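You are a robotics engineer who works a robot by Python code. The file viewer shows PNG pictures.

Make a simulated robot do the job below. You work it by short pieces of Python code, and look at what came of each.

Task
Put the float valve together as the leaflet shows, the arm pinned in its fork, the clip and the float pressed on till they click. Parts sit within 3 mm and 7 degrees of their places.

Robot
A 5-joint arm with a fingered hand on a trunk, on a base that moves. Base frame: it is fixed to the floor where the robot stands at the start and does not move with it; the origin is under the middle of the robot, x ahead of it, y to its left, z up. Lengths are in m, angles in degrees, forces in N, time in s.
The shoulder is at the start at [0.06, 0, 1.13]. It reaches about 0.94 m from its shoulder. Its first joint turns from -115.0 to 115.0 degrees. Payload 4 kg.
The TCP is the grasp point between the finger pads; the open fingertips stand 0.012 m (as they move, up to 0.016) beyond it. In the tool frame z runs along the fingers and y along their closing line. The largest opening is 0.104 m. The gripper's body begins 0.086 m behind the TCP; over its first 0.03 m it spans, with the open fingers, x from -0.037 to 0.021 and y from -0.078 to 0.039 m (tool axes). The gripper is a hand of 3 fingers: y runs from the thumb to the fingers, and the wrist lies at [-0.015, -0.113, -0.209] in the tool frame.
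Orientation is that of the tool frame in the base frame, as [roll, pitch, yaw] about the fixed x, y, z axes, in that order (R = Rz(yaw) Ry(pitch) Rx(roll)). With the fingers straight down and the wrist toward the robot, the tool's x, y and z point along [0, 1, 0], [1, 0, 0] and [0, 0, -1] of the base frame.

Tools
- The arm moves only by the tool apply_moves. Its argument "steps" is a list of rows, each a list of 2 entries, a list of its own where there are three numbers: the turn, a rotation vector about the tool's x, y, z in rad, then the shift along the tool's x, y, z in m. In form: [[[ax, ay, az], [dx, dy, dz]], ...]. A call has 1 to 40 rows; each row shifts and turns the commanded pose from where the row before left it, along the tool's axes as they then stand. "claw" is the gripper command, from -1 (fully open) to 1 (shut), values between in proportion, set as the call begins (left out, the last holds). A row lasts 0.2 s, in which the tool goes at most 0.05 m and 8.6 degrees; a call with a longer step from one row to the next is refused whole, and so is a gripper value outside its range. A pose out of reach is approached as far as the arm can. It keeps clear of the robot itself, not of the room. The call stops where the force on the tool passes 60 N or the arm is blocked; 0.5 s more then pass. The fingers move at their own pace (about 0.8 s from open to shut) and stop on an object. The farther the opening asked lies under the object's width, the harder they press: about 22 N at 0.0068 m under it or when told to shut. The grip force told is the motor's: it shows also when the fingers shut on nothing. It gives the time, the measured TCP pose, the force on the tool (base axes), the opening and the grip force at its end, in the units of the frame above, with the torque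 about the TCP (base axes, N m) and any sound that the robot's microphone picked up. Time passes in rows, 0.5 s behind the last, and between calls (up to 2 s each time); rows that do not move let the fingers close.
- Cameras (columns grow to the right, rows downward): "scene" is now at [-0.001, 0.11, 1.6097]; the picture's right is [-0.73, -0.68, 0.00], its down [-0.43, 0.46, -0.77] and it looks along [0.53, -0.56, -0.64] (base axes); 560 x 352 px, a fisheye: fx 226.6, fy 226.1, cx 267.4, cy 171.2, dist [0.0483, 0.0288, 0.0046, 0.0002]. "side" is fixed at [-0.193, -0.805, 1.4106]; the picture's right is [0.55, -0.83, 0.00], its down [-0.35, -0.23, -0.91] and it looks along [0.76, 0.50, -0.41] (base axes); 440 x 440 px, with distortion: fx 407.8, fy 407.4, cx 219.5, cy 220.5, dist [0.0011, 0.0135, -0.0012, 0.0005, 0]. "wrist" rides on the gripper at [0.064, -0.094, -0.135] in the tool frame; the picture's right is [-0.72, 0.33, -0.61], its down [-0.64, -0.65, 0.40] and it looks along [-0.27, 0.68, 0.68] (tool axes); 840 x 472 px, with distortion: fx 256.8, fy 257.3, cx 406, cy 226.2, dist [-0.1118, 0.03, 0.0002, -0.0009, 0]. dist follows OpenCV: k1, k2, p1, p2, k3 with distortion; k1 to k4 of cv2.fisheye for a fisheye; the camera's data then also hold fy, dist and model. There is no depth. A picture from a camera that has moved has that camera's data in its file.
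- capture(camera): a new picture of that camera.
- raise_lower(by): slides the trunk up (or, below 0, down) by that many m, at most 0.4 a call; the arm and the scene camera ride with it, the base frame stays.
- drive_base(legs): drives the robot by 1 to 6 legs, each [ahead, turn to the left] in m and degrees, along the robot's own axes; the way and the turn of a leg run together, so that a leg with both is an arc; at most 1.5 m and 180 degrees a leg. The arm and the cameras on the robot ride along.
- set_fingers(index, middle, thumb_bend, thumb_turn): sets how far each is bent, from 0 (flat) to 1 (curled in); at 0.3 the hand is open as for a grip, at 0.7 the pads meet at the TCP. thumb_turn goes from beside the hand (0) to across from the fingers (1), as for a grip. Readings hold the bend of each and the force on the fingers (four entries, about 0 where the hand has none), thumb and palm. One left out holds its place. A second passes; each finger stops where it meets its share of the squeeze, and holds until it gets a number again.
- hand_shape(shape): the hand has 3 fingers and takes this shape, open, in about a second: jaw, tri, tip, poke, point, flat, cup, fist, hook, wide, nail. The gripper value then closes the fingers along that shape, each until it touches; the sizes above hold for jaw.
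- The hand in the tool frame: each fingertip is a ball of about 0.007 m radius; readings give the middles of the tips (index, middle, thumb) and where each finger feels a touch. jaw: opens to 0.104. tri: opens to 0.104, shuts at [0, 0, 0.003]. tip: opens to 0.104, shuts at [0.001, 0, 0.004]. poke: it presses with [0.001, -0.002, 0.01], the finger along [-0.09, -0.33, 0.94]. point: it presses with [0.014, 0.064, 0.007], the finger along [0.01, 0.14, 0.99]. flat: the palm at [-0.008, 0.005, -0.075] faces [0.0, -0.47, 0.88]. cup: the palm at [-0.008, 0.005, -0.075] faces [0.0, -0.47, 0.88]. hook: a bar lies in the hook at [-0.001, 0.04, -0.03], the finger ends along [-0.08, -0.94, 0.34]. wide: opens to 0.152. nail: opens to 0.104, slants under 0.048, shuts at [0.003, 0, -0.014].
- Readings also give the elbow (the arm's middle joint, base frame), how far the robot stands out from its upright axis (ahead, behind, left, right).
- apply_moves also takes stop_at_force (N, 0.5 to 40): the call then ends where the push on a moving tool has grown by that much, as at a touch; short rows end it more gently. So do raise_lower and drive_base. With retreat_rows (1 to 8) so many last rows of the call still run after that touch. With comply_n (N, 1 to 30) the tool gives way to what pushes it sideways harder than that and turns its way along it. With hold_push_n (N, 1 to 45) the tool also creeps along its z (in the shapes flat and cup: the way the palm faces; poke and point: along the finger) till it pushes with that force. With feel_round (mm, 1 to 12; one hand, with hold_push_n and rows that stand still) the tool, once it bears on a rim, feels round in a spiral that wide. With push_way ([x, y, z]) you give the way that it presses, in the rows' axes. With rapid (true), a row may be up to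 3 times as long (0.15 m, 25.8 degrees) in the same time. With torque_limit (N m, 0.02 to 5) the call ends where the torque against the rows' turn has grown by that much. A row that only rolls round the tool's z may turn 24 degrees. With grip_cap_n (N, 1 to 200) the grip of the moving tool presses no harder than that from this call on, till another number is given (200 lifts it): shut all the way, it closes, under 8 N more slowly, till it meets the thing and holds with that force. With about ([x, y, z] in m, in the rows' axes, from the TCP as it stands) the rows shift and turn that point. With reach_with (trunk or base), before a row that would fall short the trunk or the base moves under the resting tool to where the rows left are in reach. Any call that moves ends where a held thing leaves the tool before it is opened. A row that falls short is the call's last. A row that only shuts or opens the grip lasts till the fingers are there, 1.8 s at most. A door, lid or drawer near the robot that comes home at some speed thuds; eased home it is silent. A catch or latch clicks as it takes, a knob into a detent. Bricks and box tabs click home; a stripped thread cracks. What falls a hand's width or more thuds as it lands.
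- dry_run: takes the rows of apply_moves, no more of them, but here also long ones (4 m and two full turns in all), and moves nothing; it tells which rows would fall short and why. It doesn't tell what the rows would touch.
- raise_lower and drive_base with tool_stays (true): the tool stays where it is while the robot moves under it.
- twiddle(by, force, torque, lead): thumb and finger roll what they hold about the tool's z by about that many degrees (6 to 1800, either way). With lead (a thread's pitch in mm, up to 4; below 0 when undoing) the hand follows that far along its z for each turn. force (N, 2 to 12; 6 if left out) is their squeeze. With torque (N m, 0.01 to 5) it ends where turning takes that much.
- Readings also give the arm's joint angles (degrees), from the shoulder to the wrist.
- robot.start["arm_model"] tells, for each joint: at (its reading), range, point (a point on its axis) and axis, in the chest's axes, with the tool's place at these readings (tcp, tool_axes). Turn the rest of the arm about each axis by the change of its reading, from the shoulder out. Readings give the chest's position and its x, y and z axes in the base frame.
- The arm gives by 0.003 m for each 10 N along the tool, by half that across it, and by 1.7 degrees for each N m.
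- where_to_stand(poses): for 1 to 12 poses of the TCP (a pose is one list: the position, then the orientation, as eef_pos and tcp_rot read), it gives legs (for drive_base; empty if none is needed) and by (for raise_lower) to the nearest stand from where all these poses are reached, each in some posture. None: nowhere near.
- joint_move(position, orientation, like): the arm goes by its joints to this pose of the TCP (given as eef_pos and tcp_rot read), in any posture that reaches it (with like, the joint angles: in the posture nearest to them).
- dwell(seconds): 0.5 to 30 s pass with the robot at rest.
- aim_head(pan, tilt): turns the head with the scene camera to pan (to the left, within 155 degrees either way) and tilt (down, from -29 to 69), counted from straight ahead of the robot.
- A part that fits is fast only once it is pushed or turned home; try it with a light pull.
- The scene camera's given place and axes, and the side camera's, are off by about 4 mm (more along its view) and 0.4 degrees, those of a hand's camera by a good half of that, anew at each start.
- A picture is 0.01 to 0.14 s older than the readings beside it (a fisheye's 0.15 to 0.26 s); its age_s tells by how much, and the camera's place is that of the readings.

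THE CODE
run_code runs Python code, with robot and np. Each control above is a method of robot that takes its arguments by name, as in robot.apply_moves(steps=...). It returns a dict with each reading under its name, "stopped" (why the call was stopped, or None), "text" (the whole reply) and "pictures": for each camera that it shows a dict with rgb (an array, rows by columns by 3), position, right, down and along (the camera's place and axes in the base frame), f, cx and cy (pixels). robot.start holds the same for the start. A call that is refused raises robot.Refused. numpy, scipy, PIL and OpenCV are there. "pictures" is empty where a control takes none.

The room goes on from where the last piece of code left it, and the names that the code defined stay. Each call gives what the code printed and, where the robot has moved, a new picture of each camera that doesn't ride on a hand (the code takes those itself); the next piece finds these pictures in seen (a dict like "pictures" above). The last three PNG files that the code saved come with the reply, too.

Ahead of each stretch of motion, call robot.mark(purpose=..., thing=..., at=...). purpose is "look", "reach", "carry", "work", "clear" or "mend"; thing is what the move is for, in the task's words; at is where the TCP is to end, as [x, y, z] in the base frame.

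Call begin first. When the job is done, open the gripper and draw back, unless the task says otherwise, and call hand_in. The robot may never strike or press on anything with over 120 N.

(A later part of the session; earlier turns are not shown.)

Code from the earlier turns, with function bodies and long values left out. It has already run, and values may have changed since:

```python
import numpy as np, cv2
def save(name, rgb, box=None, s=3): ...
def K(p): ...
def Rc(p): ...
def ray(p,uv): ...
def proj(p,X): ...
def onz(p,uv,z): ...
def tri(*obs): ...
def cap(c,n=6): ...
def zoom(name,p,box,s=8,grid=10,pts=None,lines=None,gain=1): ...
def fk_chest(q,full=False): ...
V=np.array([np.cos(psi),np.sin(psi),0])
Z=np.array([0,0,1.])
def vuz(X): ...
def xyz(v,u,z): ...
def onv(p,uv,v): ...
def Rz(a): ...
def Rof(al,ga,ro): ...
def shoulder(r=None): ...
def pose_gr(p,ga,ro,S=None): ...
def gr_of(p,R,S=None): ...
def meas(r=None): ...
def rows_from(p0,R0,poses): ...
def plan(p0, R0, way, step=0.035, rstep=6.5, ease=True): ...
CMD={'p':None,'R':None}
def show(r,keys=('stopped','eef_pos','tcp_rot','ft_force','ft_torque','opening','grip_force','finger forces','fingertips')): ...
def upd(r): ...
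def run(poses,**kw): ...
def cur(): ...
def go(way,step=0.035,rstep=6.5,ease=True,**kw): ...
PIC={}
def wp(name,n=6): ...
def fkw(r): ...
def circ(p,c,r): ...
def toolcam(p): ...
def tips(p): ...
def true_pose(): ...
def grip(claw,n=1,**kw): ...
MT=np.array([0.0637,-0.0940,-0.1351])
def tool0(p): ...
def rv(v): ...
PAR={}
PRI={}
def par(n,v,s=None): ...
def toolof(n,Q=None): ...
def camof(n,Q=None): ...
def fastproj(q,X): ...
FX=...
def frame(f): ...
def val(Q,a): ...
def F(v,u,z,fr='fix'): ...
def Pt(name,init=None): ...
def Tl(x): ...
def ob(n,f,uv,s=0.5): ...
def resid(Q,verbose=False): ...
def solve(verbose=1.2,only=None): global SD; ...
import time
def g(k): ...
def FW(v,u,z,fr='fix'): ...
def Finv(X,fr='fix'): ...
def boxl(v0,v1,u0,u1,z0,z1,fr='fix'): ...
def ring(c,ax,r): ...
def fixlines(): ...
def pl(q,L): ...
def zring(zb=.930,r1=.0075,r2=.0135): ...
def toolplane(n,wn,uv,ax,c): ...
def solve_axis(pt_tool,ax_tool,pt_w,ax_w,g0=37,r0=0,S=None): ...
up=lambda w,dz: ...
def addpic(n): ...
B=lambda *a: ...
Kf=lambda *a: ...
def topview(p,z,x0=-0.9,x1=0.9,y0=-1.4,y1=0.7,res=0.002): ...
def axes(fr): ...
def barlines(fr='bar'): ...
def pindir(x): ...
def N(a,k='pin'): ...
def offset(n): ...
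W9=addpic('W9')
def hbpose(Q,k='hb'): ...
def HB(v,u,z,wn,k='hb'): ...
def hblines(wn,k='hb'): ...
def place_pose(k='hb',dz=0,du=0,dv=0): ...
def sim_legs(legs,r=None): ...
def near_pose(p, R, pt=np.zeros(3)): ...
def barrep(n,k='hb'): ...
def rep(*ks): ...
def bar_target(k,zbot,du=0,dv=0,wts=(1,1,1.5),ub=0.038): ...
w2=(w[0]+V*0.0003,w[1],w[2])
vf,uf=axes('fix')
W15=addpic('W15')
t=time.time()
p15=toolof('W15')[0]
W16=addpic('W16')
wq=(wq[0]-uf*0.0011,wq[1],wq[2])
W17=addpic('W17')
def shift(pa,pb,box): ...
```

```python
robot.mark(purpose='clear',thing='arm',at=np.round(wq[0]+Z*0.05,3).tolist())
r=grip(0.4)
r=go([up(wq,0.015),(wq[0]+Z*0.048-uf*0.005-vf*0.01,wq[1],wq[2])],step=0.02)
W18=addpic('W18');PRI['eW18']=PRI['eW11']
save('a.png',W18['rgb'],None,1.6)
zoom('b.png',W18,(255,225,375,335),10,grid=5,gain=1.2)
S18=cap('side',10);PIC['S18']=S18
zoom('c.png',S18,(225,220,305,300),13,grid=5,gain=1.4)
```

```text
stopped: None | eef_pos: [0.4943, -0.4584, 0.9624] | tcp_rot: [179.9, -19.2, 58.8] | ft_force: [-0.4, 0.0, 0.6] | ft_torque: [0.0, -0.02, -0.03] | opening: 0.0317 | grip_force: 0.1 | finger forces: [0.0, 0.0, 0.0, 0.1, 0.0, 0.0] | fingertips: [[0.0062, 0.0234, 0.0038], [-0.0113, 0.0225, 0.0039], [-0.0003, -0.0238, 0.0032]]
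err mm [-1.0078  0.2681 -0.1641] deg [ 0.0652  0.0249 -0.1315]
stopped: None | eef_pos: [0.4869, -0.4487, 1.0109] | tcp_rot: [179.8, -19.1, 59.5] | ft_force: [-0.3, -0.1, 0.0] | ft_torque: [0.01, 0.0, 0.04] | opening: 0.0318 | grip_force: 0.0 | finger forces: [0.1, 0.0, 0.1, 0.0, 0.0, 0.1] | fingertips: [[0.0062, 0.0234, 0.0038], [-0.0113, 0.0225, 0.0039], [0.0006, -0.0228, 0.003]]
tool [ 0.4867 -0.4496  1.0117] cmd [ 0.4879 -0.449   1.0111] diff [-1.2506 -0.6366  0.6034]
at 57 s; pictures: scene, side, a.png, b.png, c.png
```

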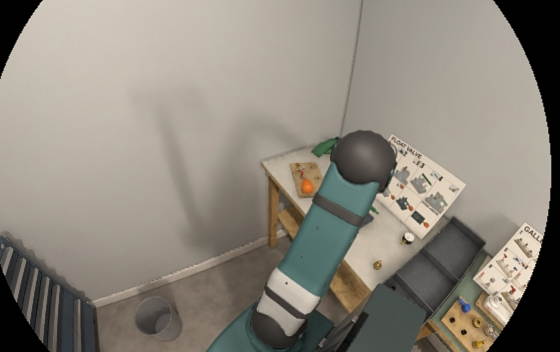

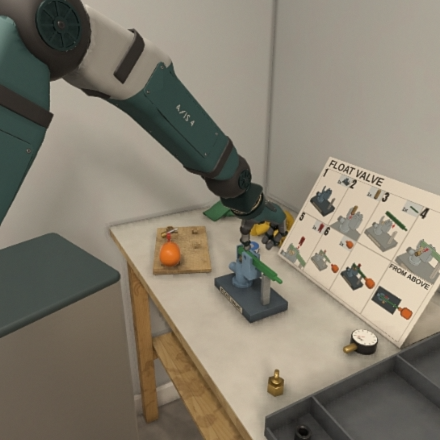

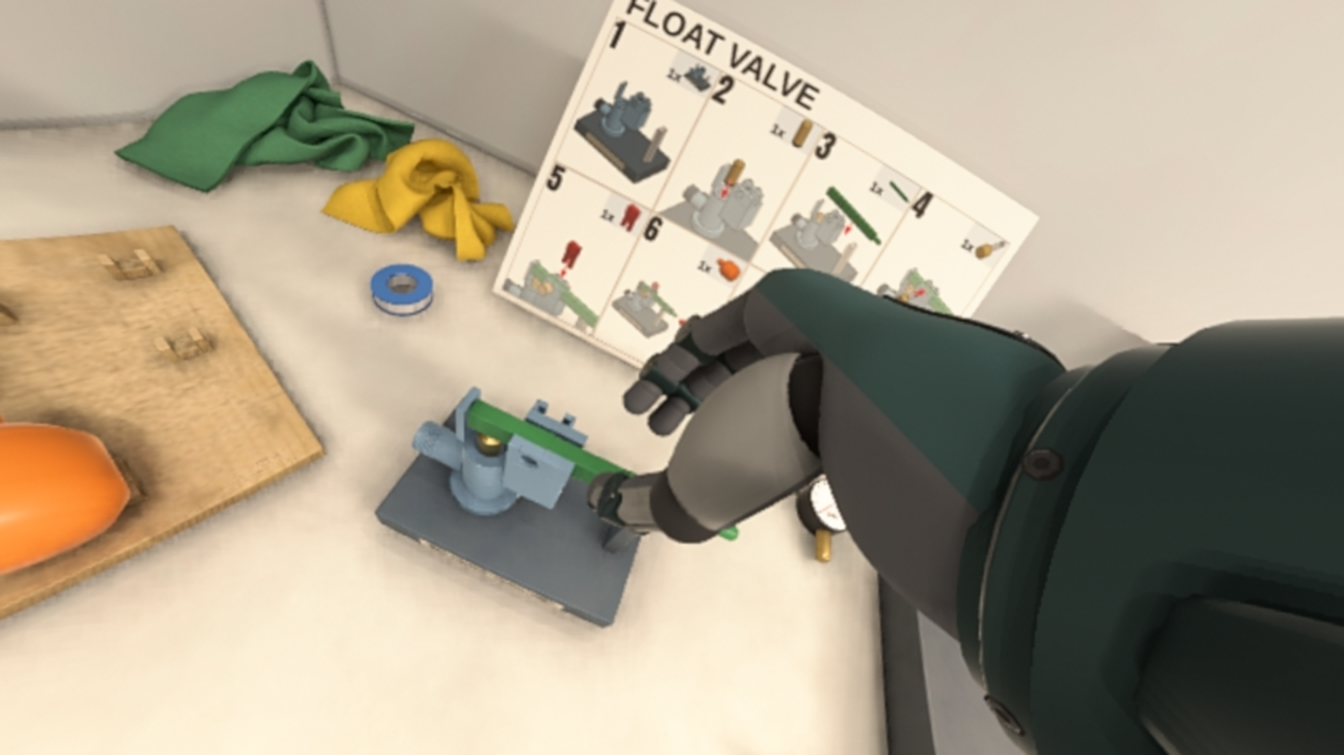

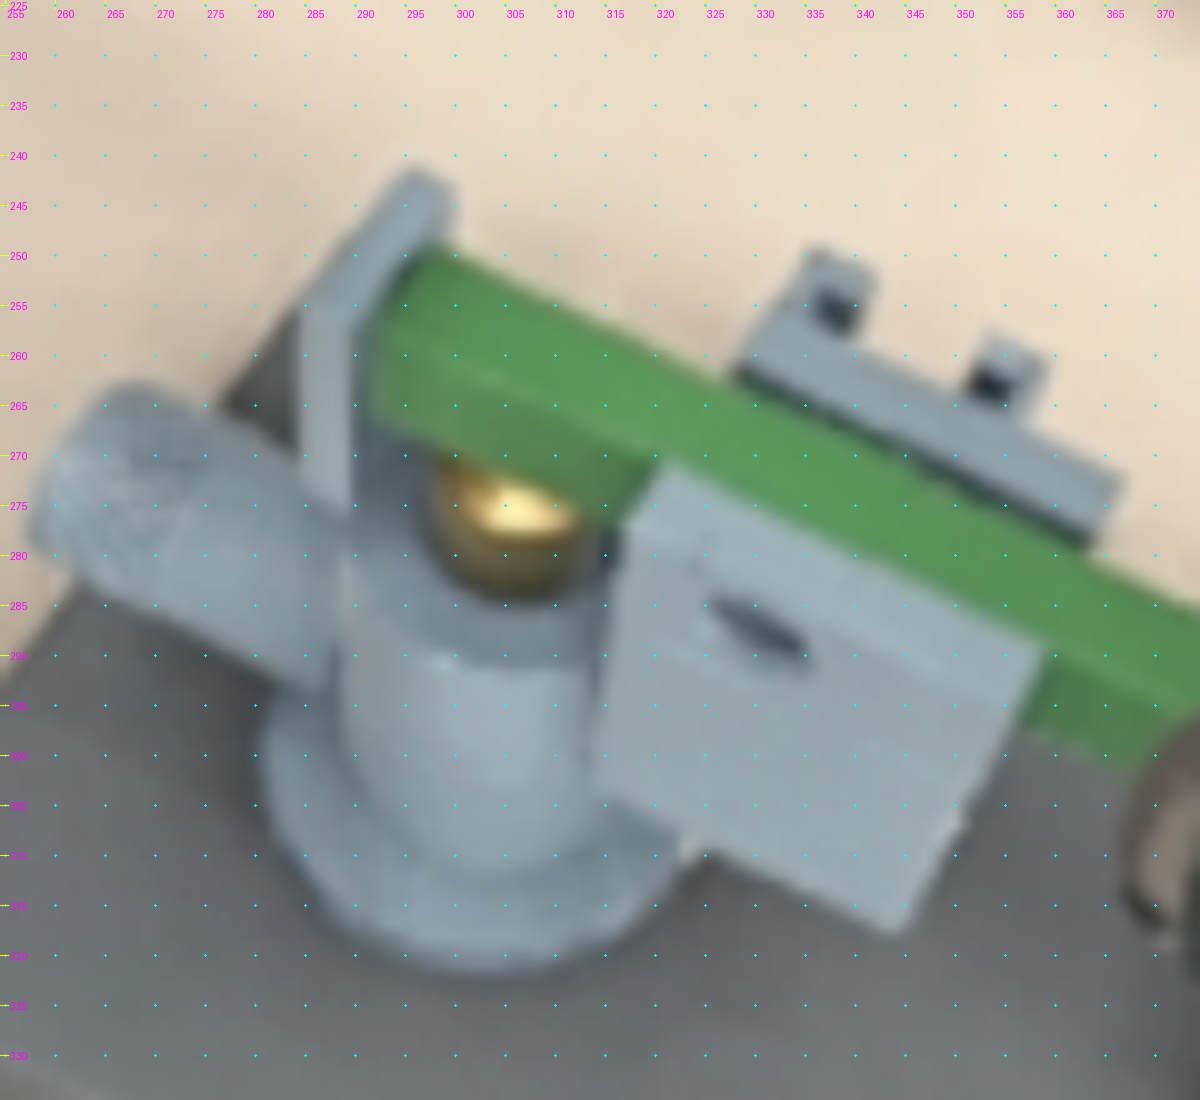

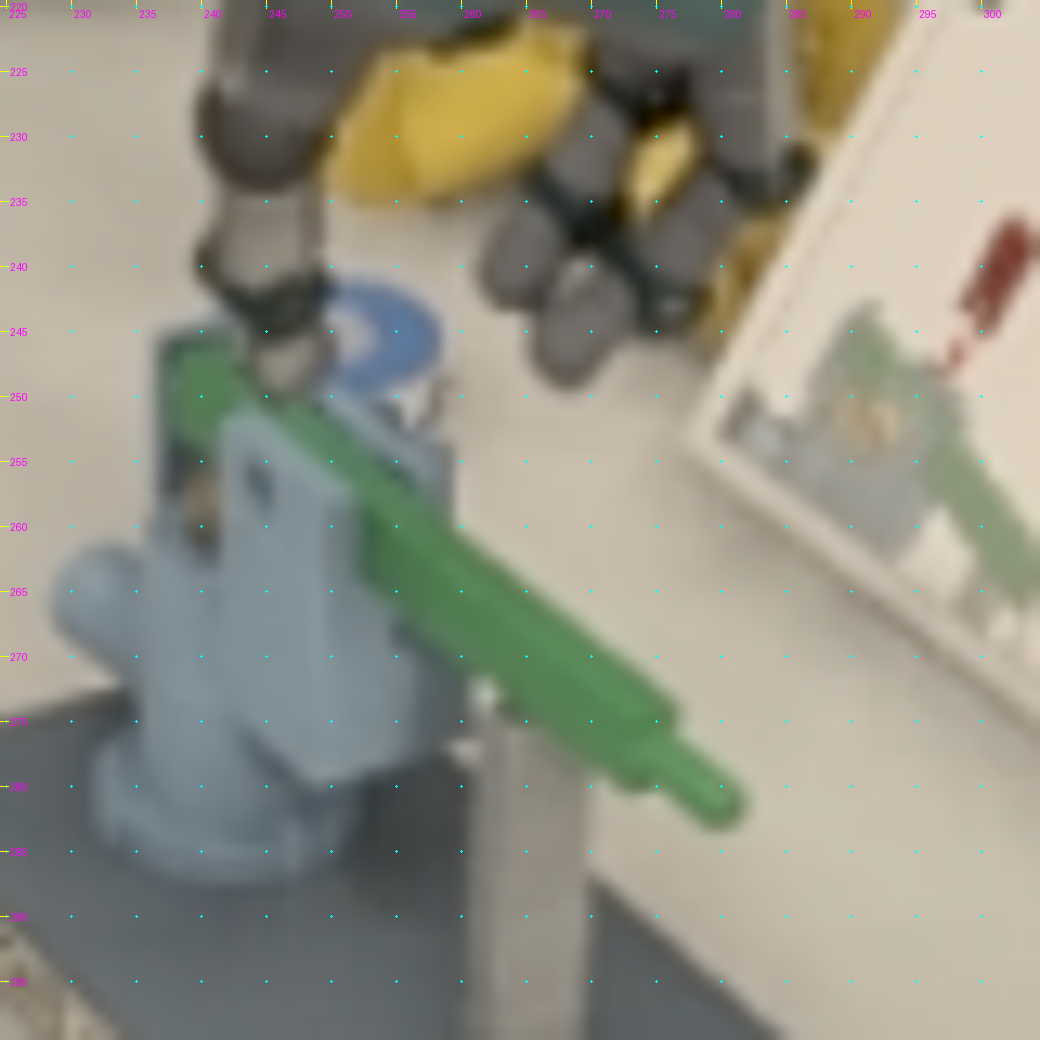

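```python
legs=[[0.515,-34]];S,path=sim_legs(legs);print('base',vuz(np.r_[path[-1,:2],0]),'S',vuz(S),'tool',vuz(path[-1,3:]),'max tool v',max(path[:,3:]@V),'min base v',min(path[:,:2]@V[:2]))
vb,ub=axes('bar');pinc=N(-0.009)(PAR,0)-vb*0.0045;pd=pindir(PAR['pin'])
def pin_grasp(pinc,pd,beta,S=None,pc=np.array([0.0005,-0.003,0.0035])):
    b=np.radians(beta);ax=np.array([-np.sin(b),0,np.cos(b)])
    return solve_axis(pc,ax,pinc,pd,50,-60,S)
for beta in(60,65,70,75,80):
    w=pin_grasp(pinc,pd,beta,S);R=pose_gr(*w,S);print(beta,np.round(w[1:],1),'y tilt',np.degrees(np.arcsin(-R[2,1])).round(1),'cam z',(w[0]+R@MT)[2].round(3),np.round(gr_of(w[0],R,S),2))
robot.mark(purpose='reach',thing='pin',at=np.round(pinc,3).tolist())
r=upd(robot.drive_base(legs=legs));CMD['p']=None
show(r);print(r['robot x, y, heading'],r['chest position'],r['joint angles'])
W19=addpic('W19');PRI['eW19']=PRI['eW11']
save('a.png',W19['rgb'],None,1.6)
```

```text
base [ 0.0879 -0.0383  0.    ] S [ 0.1034 -0.0962  1.1311] tool [0.7007 0.0103 1.0109] max tool v 0.7007353951843107 min base v 0.058331746386086396
60 [ 65.9 -65.7] y tilt -3.1 cam z 0.894 [ -8.78  65.9  -65.73   0.     0.29  -0.13]
65 [ 60.6 -63.8] y tilt -0.7 cam z 0.911 [ -8.91  60.62 -63.76  -0.     0.3   -0.11]
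70 [ 55.4 -61.7] y tilt 1.7 cam z 0.928 [ -9.04  55.36 -61.65  -0.     0.32  -0.09]
75 [ 50.1 -59.4] y tilt 4.2 cam z 0.944 [ -9.2   50.12 -59.41   0.     0.33  -0.08]
80 [ 44.9 -57. ] y tilt 6.9 cam z 0.959 [ -9.36  44.9  -57.02   0.     0.35  -0.06]
stopped: None | eef_pos: [0.6126, -0.3412, 1.0106] | tcp_rot: [179.7, -19.1, 25.4] | ft_force: [0.2, -0.6, 0.5] | ft_torque: [-0.01, -0.01, 0.02] | opening: 0.0318 | grip_force: 0.0 | finger forces: [0.0, 0.0, 0.1, 0.0, 0.1, 0.0] | fingertips: [[0.0062, 0.0234, 0.0038], [-0.0113, 0.0225, 0.0039], [0.0006, -0.0228, 0.003]]
[0.0968, -0.0041, 47.2] [0.0976, -0.0072, 1.1301] [88.1, 26.2, 0.0, 106.8, 0.0, 5.7, 29.8]
tool [ 0.6132 -0.3414  1.0114] cmd None diff None
at 61 s; pictures: scene, side, a.png
```

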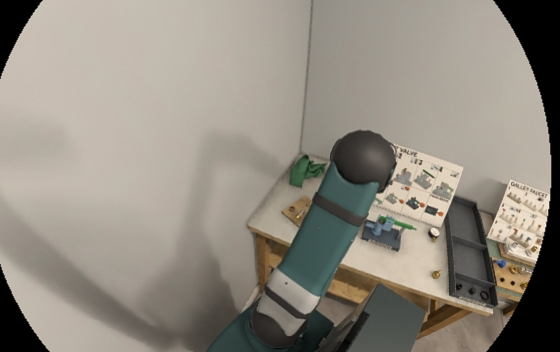

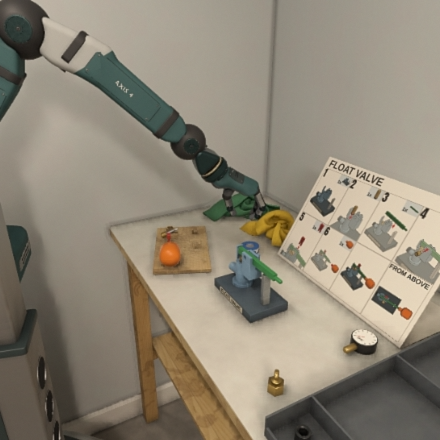

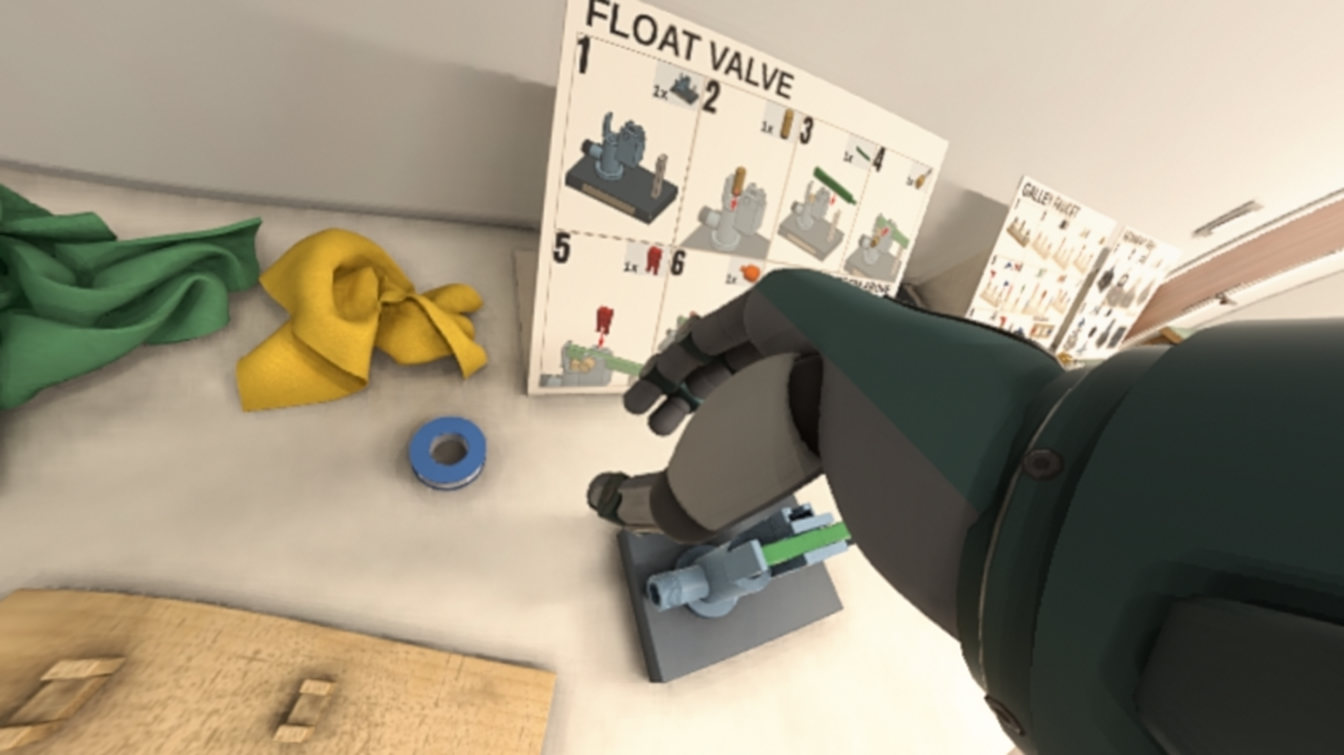

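```python
CMD['p'],CMD['R']=toolof('W19')
wp_=pin_grasp(pinc+Z*0.035-vb*0.012,pd,70);print(wp_)
way=[(np.array([0.608,-0.20,1.0]),47,-22),(wp_[0]+Z*0.035-ub*-0.015,54,-55),wp_]
poses,rows=plan(*cur(),way,0.035,7.5);print(len(rows),robot.dry_run(steps=rows)['text'])
r=upd(robot.hand_shape(shape='tip'))
r=run(poses,claw=0.3)
print(r['joint angles'])
W20=addpic('W20');PRI['eW20']=PRI['eW11']
save('a.png',W20['rgb'],None,1.6)
pts=fastproj(camof('W20'),np.array([N(a)(PAR,0)-vb*0.0045 for a in('nt','ng1','ng0',0,'nh')]))
zoom('b.png',W20,(300,220,450,380),7,grid=10,gain=1.2,pts=pts)
```

```text
(array([ 0.6111, -0.0552,  0.9131]), np.float64(55.98214980827681), np.float64(-60.90031168098218))
22 every row is in reach
fingertips at the last pose, as now bent (base frame): [[0.628, -0.04, 0.906], [0.635, -0.049, 0.918], [0.593, -0.07, 0.911]]
err mm [ 0.4636 -0.2151  0.2573] deg [ 0.3006 -0.2262 -0.0847]
stopped: None | eef_pos: [0.6116, -0.0554, 0.9134] | tcp_rot: [-179.3, 46.3, 126.5] | ft_force: [0.8, -0.9, 0.1] | ft_torque: [0.0, -0.03, -0.01] | opening: 0.0363 | grip_force: 0.1 | finger forces: [0.0, 0.0, 0.0, 0.0, 0.1, 0.0] | fingertips: [[-0.0003, 0.0254, 0.0046], [-0.0088, -0.0043, -0.0476], [0.0004, -0.0268, 0.0033]]
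[54.9, 28.8, 0.0, 139.7, 0.0, -44.6, -60.6]
tool [ 0.6111 -0.0552  0.9133] cmd [ 0.6111 -0.0552  0.9131] diff [-0.0006 -0.002   0.1653]
at 67 s; pictures: scene, side, a.png, b.png
```

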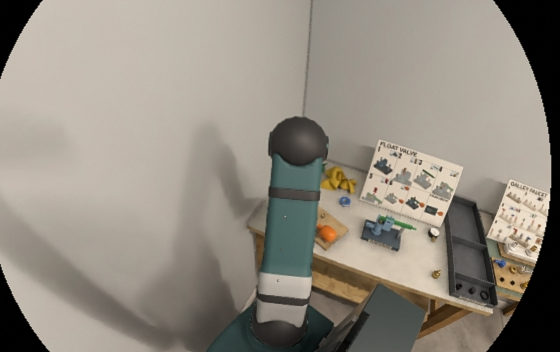

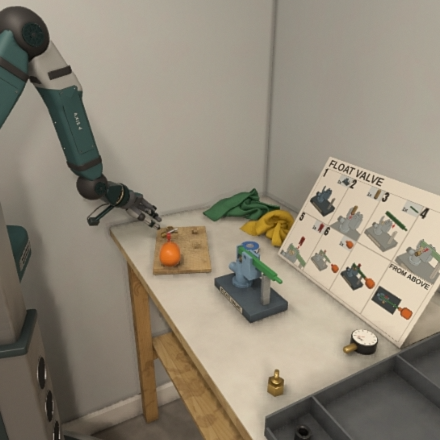

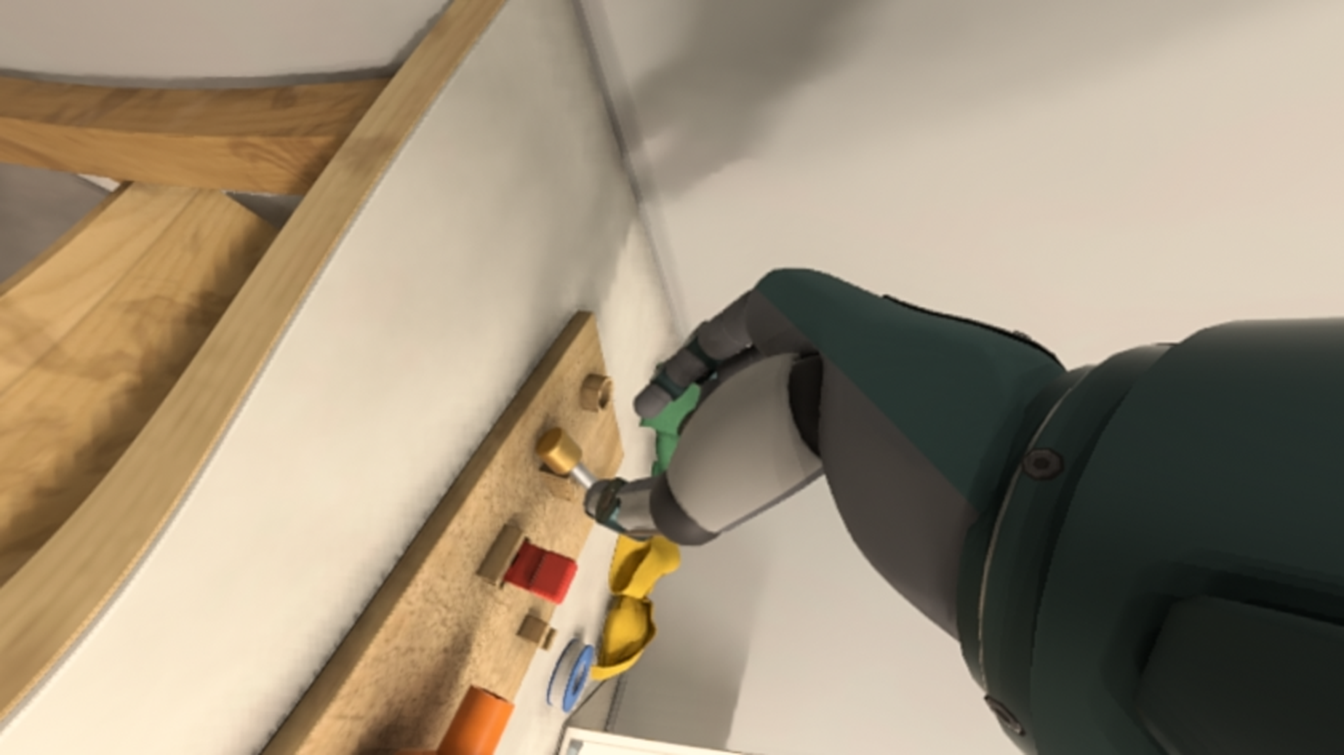

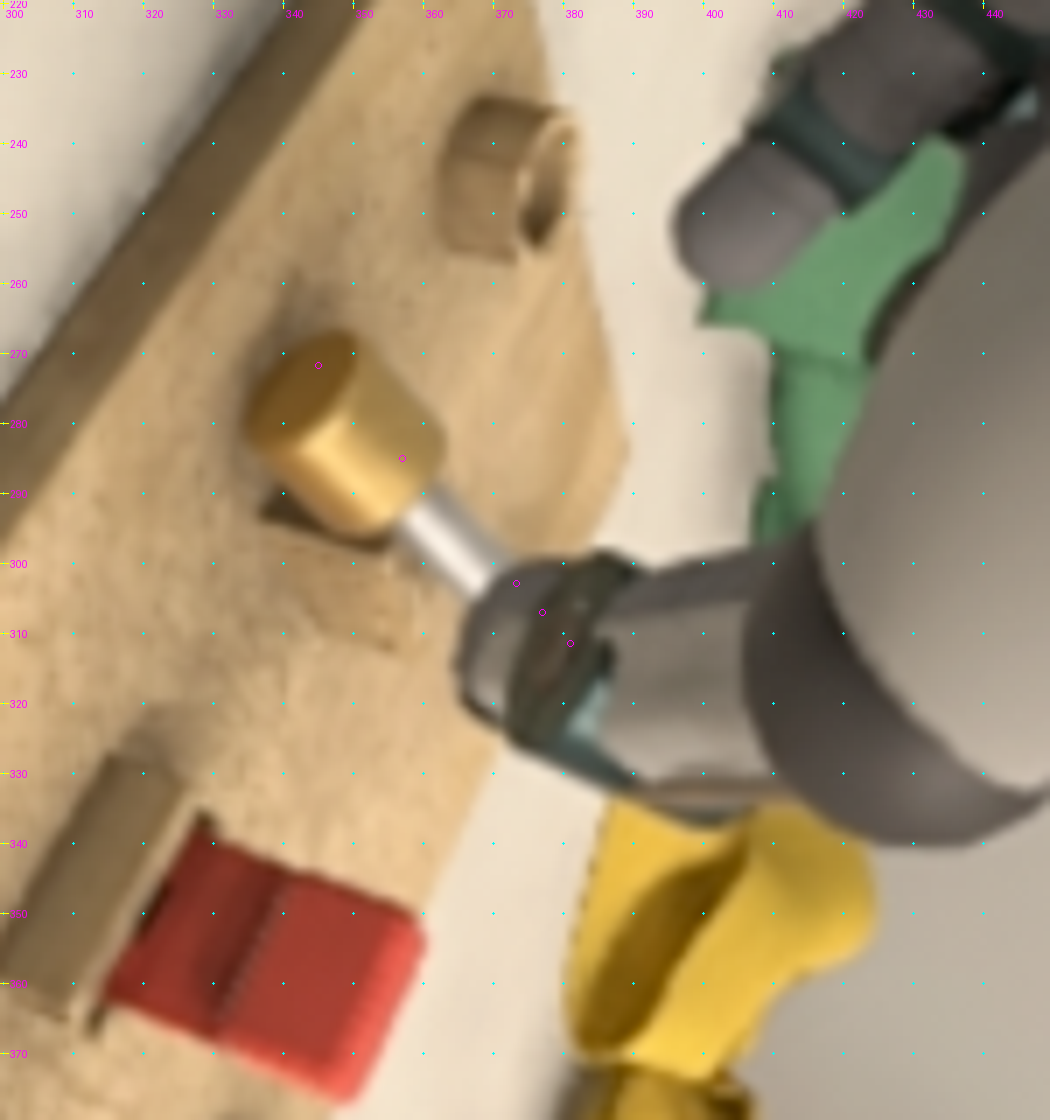

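```python
zoom('a.png',W9,(215,305,395,445),7,grid=5,gain=1.2)
zoom('b.png',W20,(295,255,385,385),9,grid=5,gain=1.2)
S20=cap('side',10);PIC['S20']=S20
zoom('c.png',S20,(135,200,205,270),14,grid=5,gain=1.3)
```

```text
at 67 s; pictures: a.png, b.png, c.png
```

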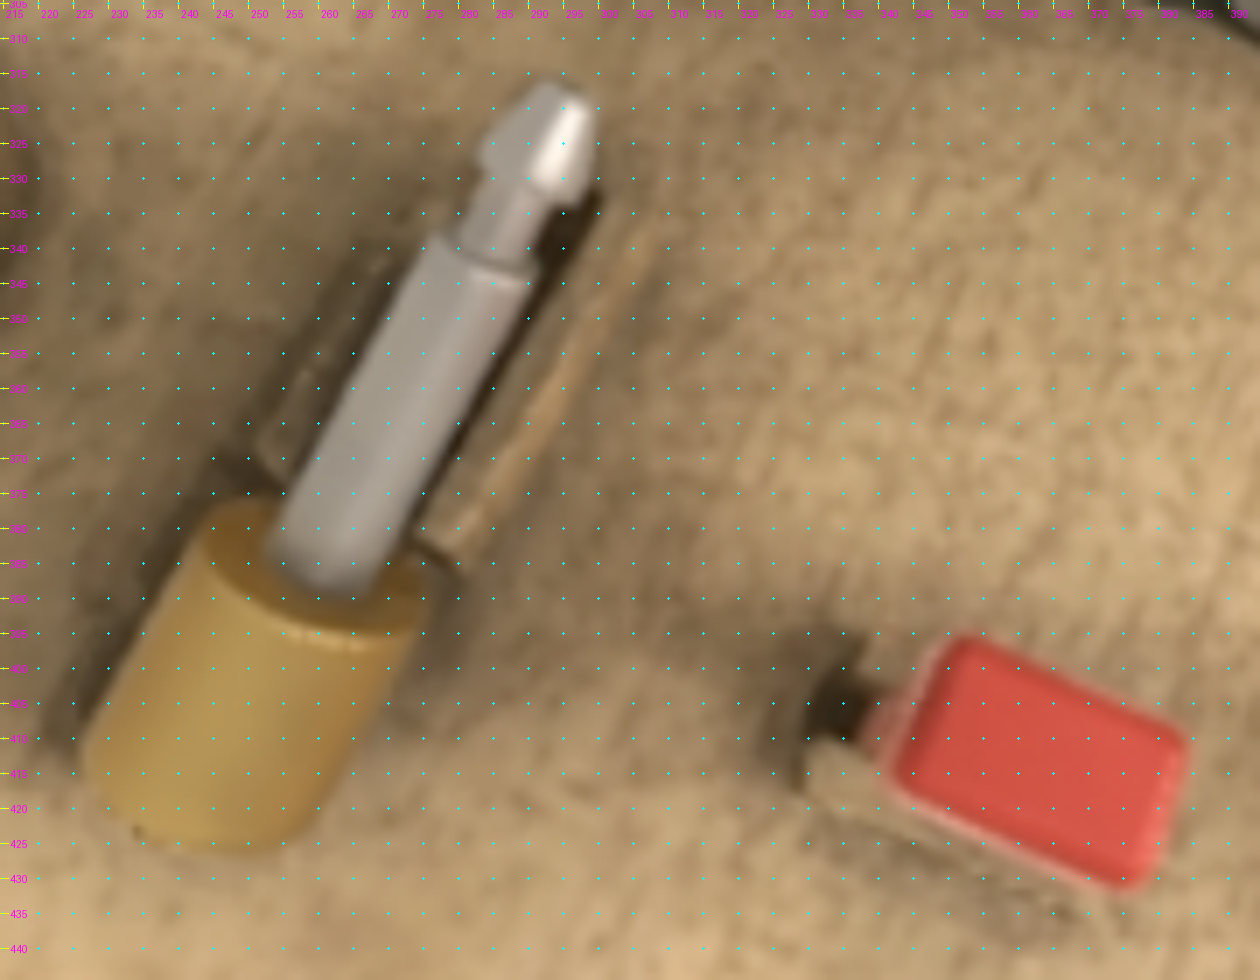

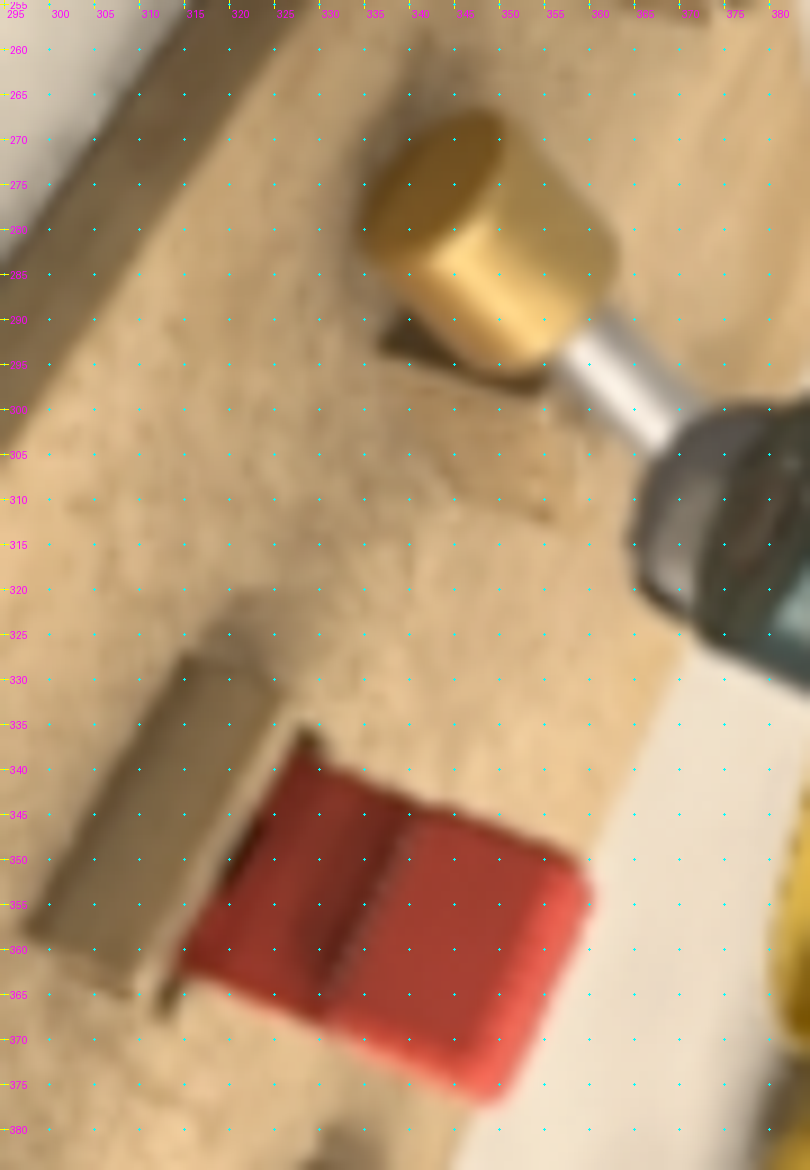

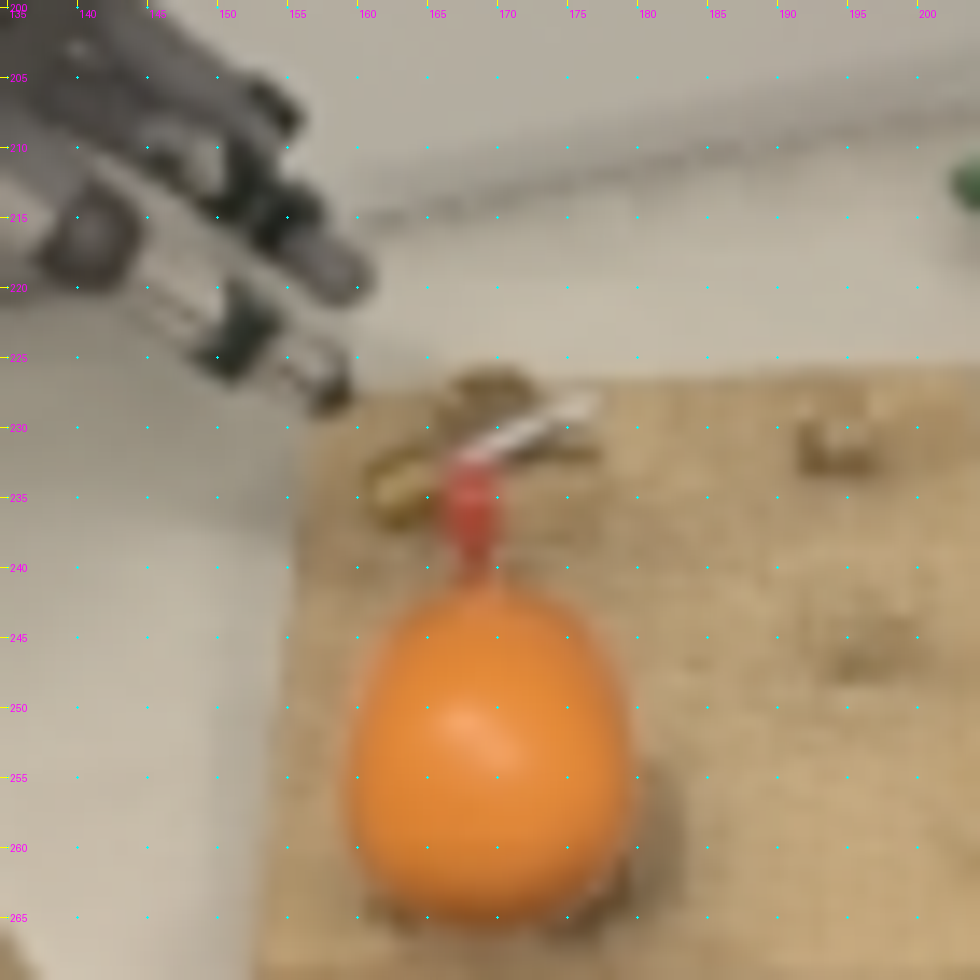

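```python
par('tray',np.zeros(3),[.01,.01,.05]);TC=np.array([0.6,-0.15,0])
def trayT(Q,X,k='tray'):
    x=Q[k];return TC+Rz(np.degrees(x[2]))@(X-TC)+np.array([x[0],x[1],0])
def TT(f,k='tray'):
    h=lambda Q,n:trayT(Q,f(Q,n),k);h.label='T'+f.label;return h
for n,f,uv,s in [('W20',Pt('tc2'),(389.5,284),1),('W20',N('nh'),(342.5,275.3),.5),('W20',N(0),(354.3,287.5),.8),('W20',Kf('-kt','-kw','kz'),(356.8,349),.8),('W20',Kf('kt','-kw','kz'),(361,354),.8),('W20',Kf('kt','kw','kz'),(350,378),.8),('W20',Kf('-kt','-kw','kz0'),(341,343.7),.8),('W20',Kf('-kt','kw','kz0'),(331,366),.8),
 ('W10',Pt('tc2'),(275.5,306.5),.8),('W10',Pt('tc3'),(486.5,399.5),.8),('W10',N('nt'),(293,421),1),('W11',Pt('tc2'),(74.5,165),1.2),('W11',Pt('tc3'),(188,312.5),1),('W18',Pt('tc2'),(108.5,141),1.2),('W18',Pt('tc3'),(203,282.5),1),('W19',Pt('tc3'),(347.5,420.5),.8),
 ('S20',N('nt'),(177,228),.6),('S20',N('nh'),(162,235),.6),('S20',Kf(0,0,'kz'),(168.3,233.3),.5)]: ob(n,TT(f),uv,s)
for a,uv,s in [(('sw','s0','zs'),(295.7,240.7),.5),(('-sw','s0','zs'),(284.5,255.3),.6),(('-c1','cu0','zc'),(321.3,270),.5),(('-c1','cu1','zc'),(359.3,289.3),.5),(('c2','cu1','zc'),(367.5,272.3),.5),(('gv','gu0','gz'),(336,248.7),.5),(('gv','gu1','gz'),(359.5,260.7),.5),(('-c2','hu','hz'),(330,288),.8)]: ob('W18',F(*a),uv,s)
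ob('W19',Pt('tape'),(280.5,280.5),.8);ob('W19',F('-bw','u1','zb'),(527.5,380),1);ob('W19',F('-bw','u0','zb'),(414,425.5),1)
ob('W20',Pt('tape'),(361,422),1.2)
solve(verbose=1.6,only=['tray','eW10','eW18','eW19','eW20','pin','nh','kz0','kz','clip'])
rep('tray','eW10','eW18','eW19','eW20','pin','nh','kz0','kz','clip')
pinc=TT(N(-0.009))(PAR,0);pd=Rz(np.degrees(PAR['tray'][2]))@pindir(PAR['pin']);print(pinc,pd,np.degrees(PAR['pin'][3:]))
Ls=[ring(TT(N(a))(PAR,0),pd,rr) for a,rr in(('nh',.0075),(0,.0075),(0,.0036),('ng0',.0036))]
zoom('b.png',W20,(315,255,385,325),14,grid=5,gain=1.2,lines=pl(camof('W20'),Ls))
print(offset('W20')*1000)
```

```text
W4 fix(c1,hu,hz) [-1.7  0.1]
W11 fix(-bw,u0,zb) [-1.6 -0.4]
W11 Ttc3 [-1.1 -1.7]
W20 Tclip(-kt,kw,kz0) [-1.5  1.4]
W18 Ttc3 [-0.2 -2. ]
cost 138.1626132794063 819
tray [ 0.   0.4 36.4]±[0.5 0.4 2.6]; eW10 [-0.7 -0.1 -0.  -0.2  1.2 -0.3]±[0.5 0.3 0.4 1.7 1.8 1.7]; eW18 [ 0.1  0.6 -0.1  0.6 -0.5 -0.4]±[0.3 0.2 0.4 1.9 2.  1.8]; eW19 [-1.1  0.8 -0.2  0.6  0.5  0.4]±[0.6 0.5 0.5 2.  2.  1.9]; eW20 [ 0.4  0.1  0.5  0.5 -0.2 -0.7]±[0.7 0.6 0.4 2.  2.  2. ]; pin [ 624.8  -78.5  879.  -931.6  466.8]±[ 0.2  0.1  0.3  7.3 13.6]; nh [-16.]±[0.3]; kz0 [888.5]±[0.5]; kz [900.8]±[0.3]; clip [ 589.4 -114.  -928.3]±[ 0.1  0.1 11.4]
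[ 0.6172 -0.071   0.8749] [ 0.5584 -0.6969  0.45  ] [-53.3774  26.745 ]
[0.3719 0.1316 0.6316]
at 67 s; pictures: b.png
```

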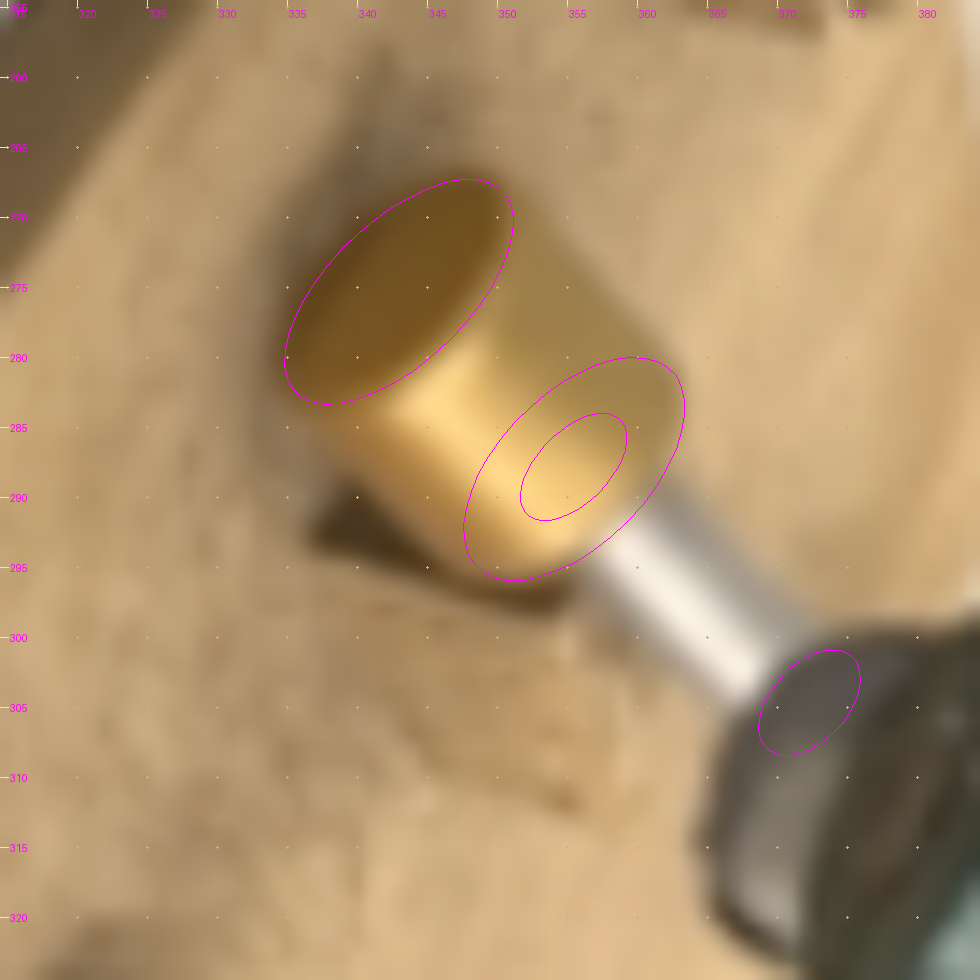

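```python
off=offset('W20');pinc=TT(N(-0.0085))(PAR,0)
pc=np.array([0.0007,-0.0032,0.003])
wp2=pin_grasp(pinc-off,pd,70,pc=pc);print(wp2)
r=go([(wp2[0]+Z*0.016-vb*0.003,wp2[1],wp2[2]),wp2],step=0.014)
r=grip(1,grip_cap_n=15)
print(r['text'])
W21=addpic('W21');PRI['eW21']=PRI['eW11']
Ls=[ring(TT(N(a))(PAR,0),pd,rr) for a,rr in(('nh',.0075),(0,.0075),(0,.0036),('ng0',.0036),('nt',.002))]
zoom('b.png',W21,(360,245,440,335),12,grid=5,gain=1.2,lines=pl(camof('W21'),Ls))
```

```text
(array([ 0.6188, -0.0681,  0.8768]), np.float64(54.00936048835269), np.float64(-64.02107535668165))
err mm [0.4218 0.183  0.262 ] deg [-0.1155  0.0794  0.1915]
stopped: None | eef_pos: [0.6192, -0.0679, 0.8771] | tcp_rot: [-173.9, 46.7, 131.3] | ft_force: [0.1, -1.2, -0.4] | ft_torque: [0.01, -0.01, 0.01] | opening: 0.0363 | grip_force: 0.1 | finger forces: [0.1, 0.0, 0.0, 0.0, 0.0, 0.0] | fingertips: [[-0.0003, 0.0254, 0.0046], [-0.0088, -0.0043, -0.0476], [0.0004, -0.0268, 0.0033]]
stopped: None | eef_pos: [0.6178, -0.0683, 0.8767] | tcp_rot: [-173.9, 46.7, 131.2] | ft_force: [-0.6, -1.4, 0.5] | ft_torque: [-0.01, 0.02, -0.06] | opening: 0.0141 | grip_force: 15.2 | finger forces: [12.3, 0.0, 0.1, 0.0, 13.2, 0.0] | fingertips: [[0.0009, 0.0132, 0.0033], [-0.0091, -0.004, -0.0534], [0.0005, -0.0122, 0.003]]
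time: 69.6
eef_pos: [0.6178, -0.0683, 0.8767]
tcp_rot: [-173.9, 46.7, 131.2]
ft_force: [-0.6, -1.4, 0.5]
mean force: [-0.35, -0.1, 0.19]
ft_torque: [-0.01, 0.02, -0.06]
opening: 0.0141
grip_force: 15.2
shape: tip
bend: [0.66, 0.97, 0.66, 1.0]
finger forces: [12.3, 0.0, 0.1, 0.0, 13.2, 0.0]
fingertips: [[0.0009, 0.0132, 0.0033], [-0.0091, -0.004, -0.0534], [0.0005, -0.0122, 0.003]]
touch: [[0.0021, 0.009, 0.0036], -, [0.0004, -0.0068, 0.0046]]
joint angles: [56.1, 35.6, 0.0, 135.7, 0.0, -45.2, -64.1]
elbow: [0.3628, 0.0013, 1.3806]
joints allow a turn about the tool's z of: [0.0, 0.0]
trunk travel left (down, up): [-0.643, 0.347]
robot x, y, heading: [0.0968, -0.0041, 47.2]
stands out: [0.37, 0.286, 0.326, 0.438]
chest position: [0.0975, -0.0072, 1.1301]
chest axes: [[0.685, 0.7285, 0.0001], [-0.7285, 0.685, 0.0], [-0.0001, -0.0001, 1.0]]
head pan, tilt: [-46.9, 39.5]
tool [ 0.6175 -0.0689  0.8773] cmd [ 0.6188 -0.0681  0.8768] diff [-1.3033 -0.8088  0.4504]
at 70 s; pictures: scene, side, b.png
```

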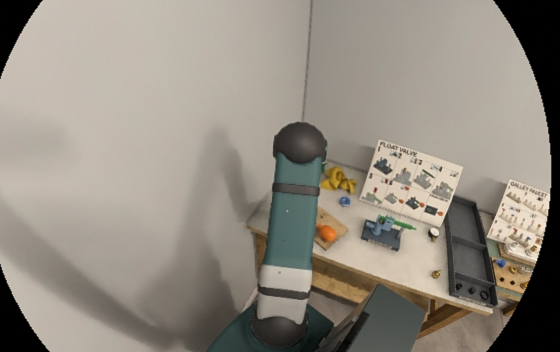

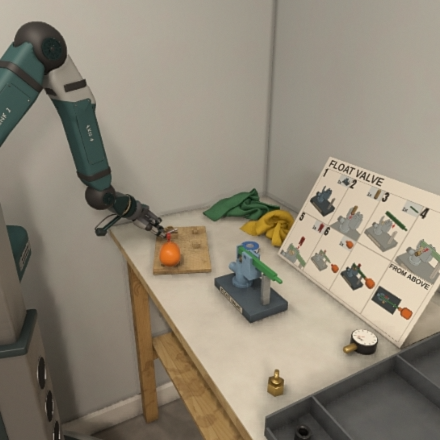

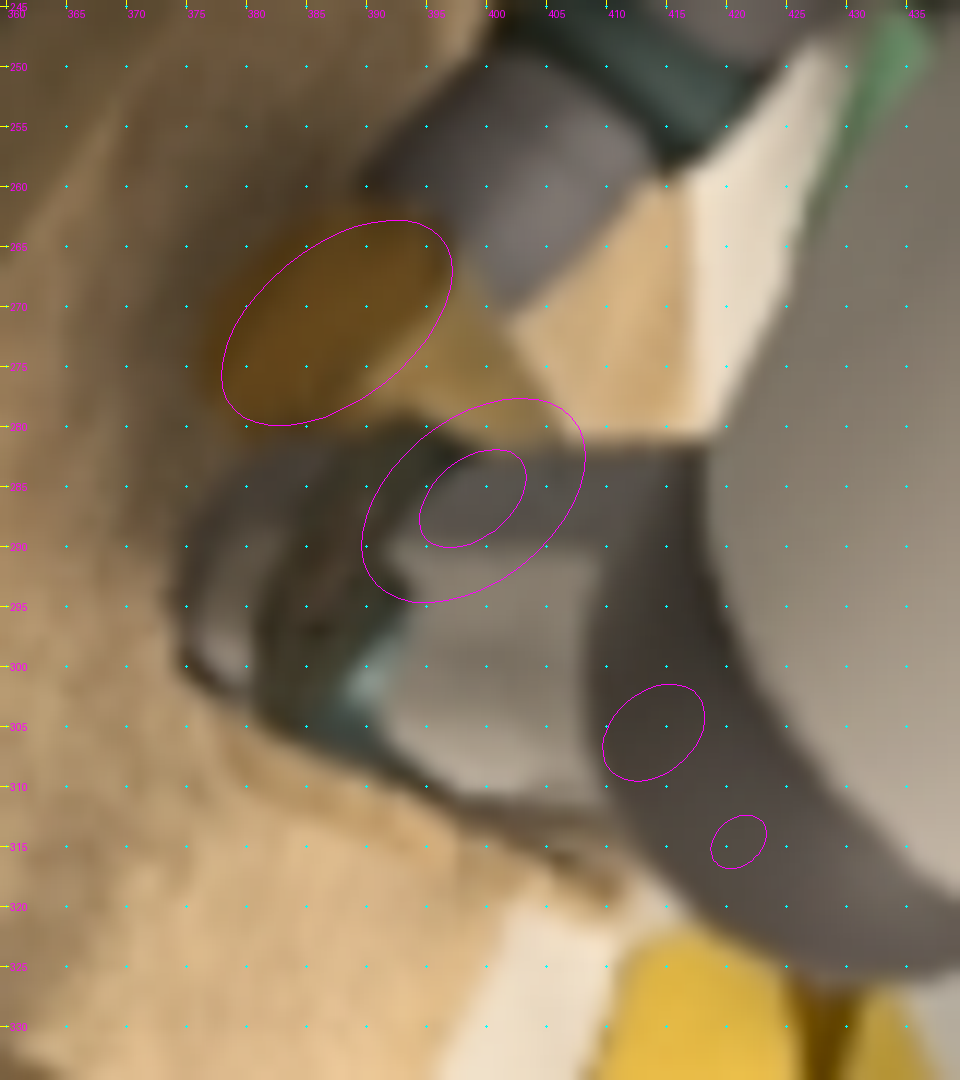

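```python
vf,uf=axes('fix')
b=np.radians(70);pax=np.array([-np.sin(b),0,np.cos(b)]);pcen=np.array([0.0007,0.0005,0.0032]);ptip=pcen+pax*0.045
wI=solve_axis(ptip,pax,FW(-g('c2')-0.022,g('hu'),g('hz')),vf,15,-90);print(wI,np.round(gr_of(wI[0],pose_gr(*wI)),2))
robot.mark(purpose='carry',thing='pin',at=np.round(wI[0]+vf*0.022,3).tolist())
way=[(wp2[0]+Z*0.012-vb*0.001,wp2[1],wp2[2]),(wp2[0]+Z*0.05-vb*0.002,wp2[1]-4,wp2[2]-2),(xyz(0.555,-0.07,0.968),33,(wp2[2]+wI[2])/2),(wI[0]-uf*0.03-vf*0.008+Z*0.003,wI[1]+2,wI[2]+2),wI]
poses,rows=plan(*cur(),way,0.028,6.5);print(len(rows),robot.dry_run(steps=rows)['text'])
r=run(poses);print(r['joint angles'])
W22=addpic('W22');PRI['eW22']=PRI['eW11'];S22=cap('side',12);PIC['S22']=S22
save('a.png',W22['rgb'],None,1.6)
def pinlines(wn,cen,ax):
    t,R=toolof(wn);return [ring(t+R@(cen+ax*(a+.009)),R@ax,rr) for a,rr in((-.016,.0075),(0,.0075),(0,.0036),(.0238,.0036),(.036,.002))]
zoom('b.png',W22,(360,245,490,375),8,grid=5,gain=1.2,lines=pl(camof('W22'),pinlines('W22',pcen,pax)+fixlines()))
zoom('c.png',S22,(200,230,265,290),16,grid=5,gain=1.3)
t,R=toolof('W22');print(fastproj(camof('S22'),np.array([t+R@ptip,t+R@pcen,FW(-g('c2'),g('hu'),g('hz'))])))
```

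```text
(array([ 0.4426, -0.3773,  0.9622]), np.float64(17.06500231443746), np.float64(-124.68079383554975)) [ -49.49   17.07 -124.68   -0.      0.44    0.05]
18 every row is in reach
fingertips at the last pose, as now bent (base frame): [[0.444, -0.37, 0.95], [0.449, -0.341, 1.002], [0.438, -0.386, 0.968]]
err mm [-1.2867  0.6604 -0.0383] deg [0.2552 0.2107 0.244 ]
stopped: None | eef_pos: [0.4413, -0.3766, 0.9622] | tcp_rot: [-133.3, 13.7, 166.6] | ft_force: [-0.1, 0.0, -0.1] | ft_torque: [0.0, 0.0, 0.0] | opening: 0.0141 | grip_force: 15.2 | finger forces: [12.7, 0.0, 0.0, 0.0, 12.4, 0.0] | fingertips: [[0.0009, 0.0132, 0.0033], [-0.0095, -0.0034, -0.0575], [0.0002, -0.0121, 0.0028]]
[96.1, 24.0, 0.0, 114.1, 0.0, 25.1, -124.7]
tool [ 0.4419 -0.3771  0.9628] cmd [ 0.4426 -0.3773  0.9622] diff [-0.6565  0.1321  0.522 ]
[[235.4903 259.194 ]
 [217.5521 264.1134]
 [244.2387 256.8855]]
at 74 s; pictures: scene, side, a.png, b.png, c.png
```

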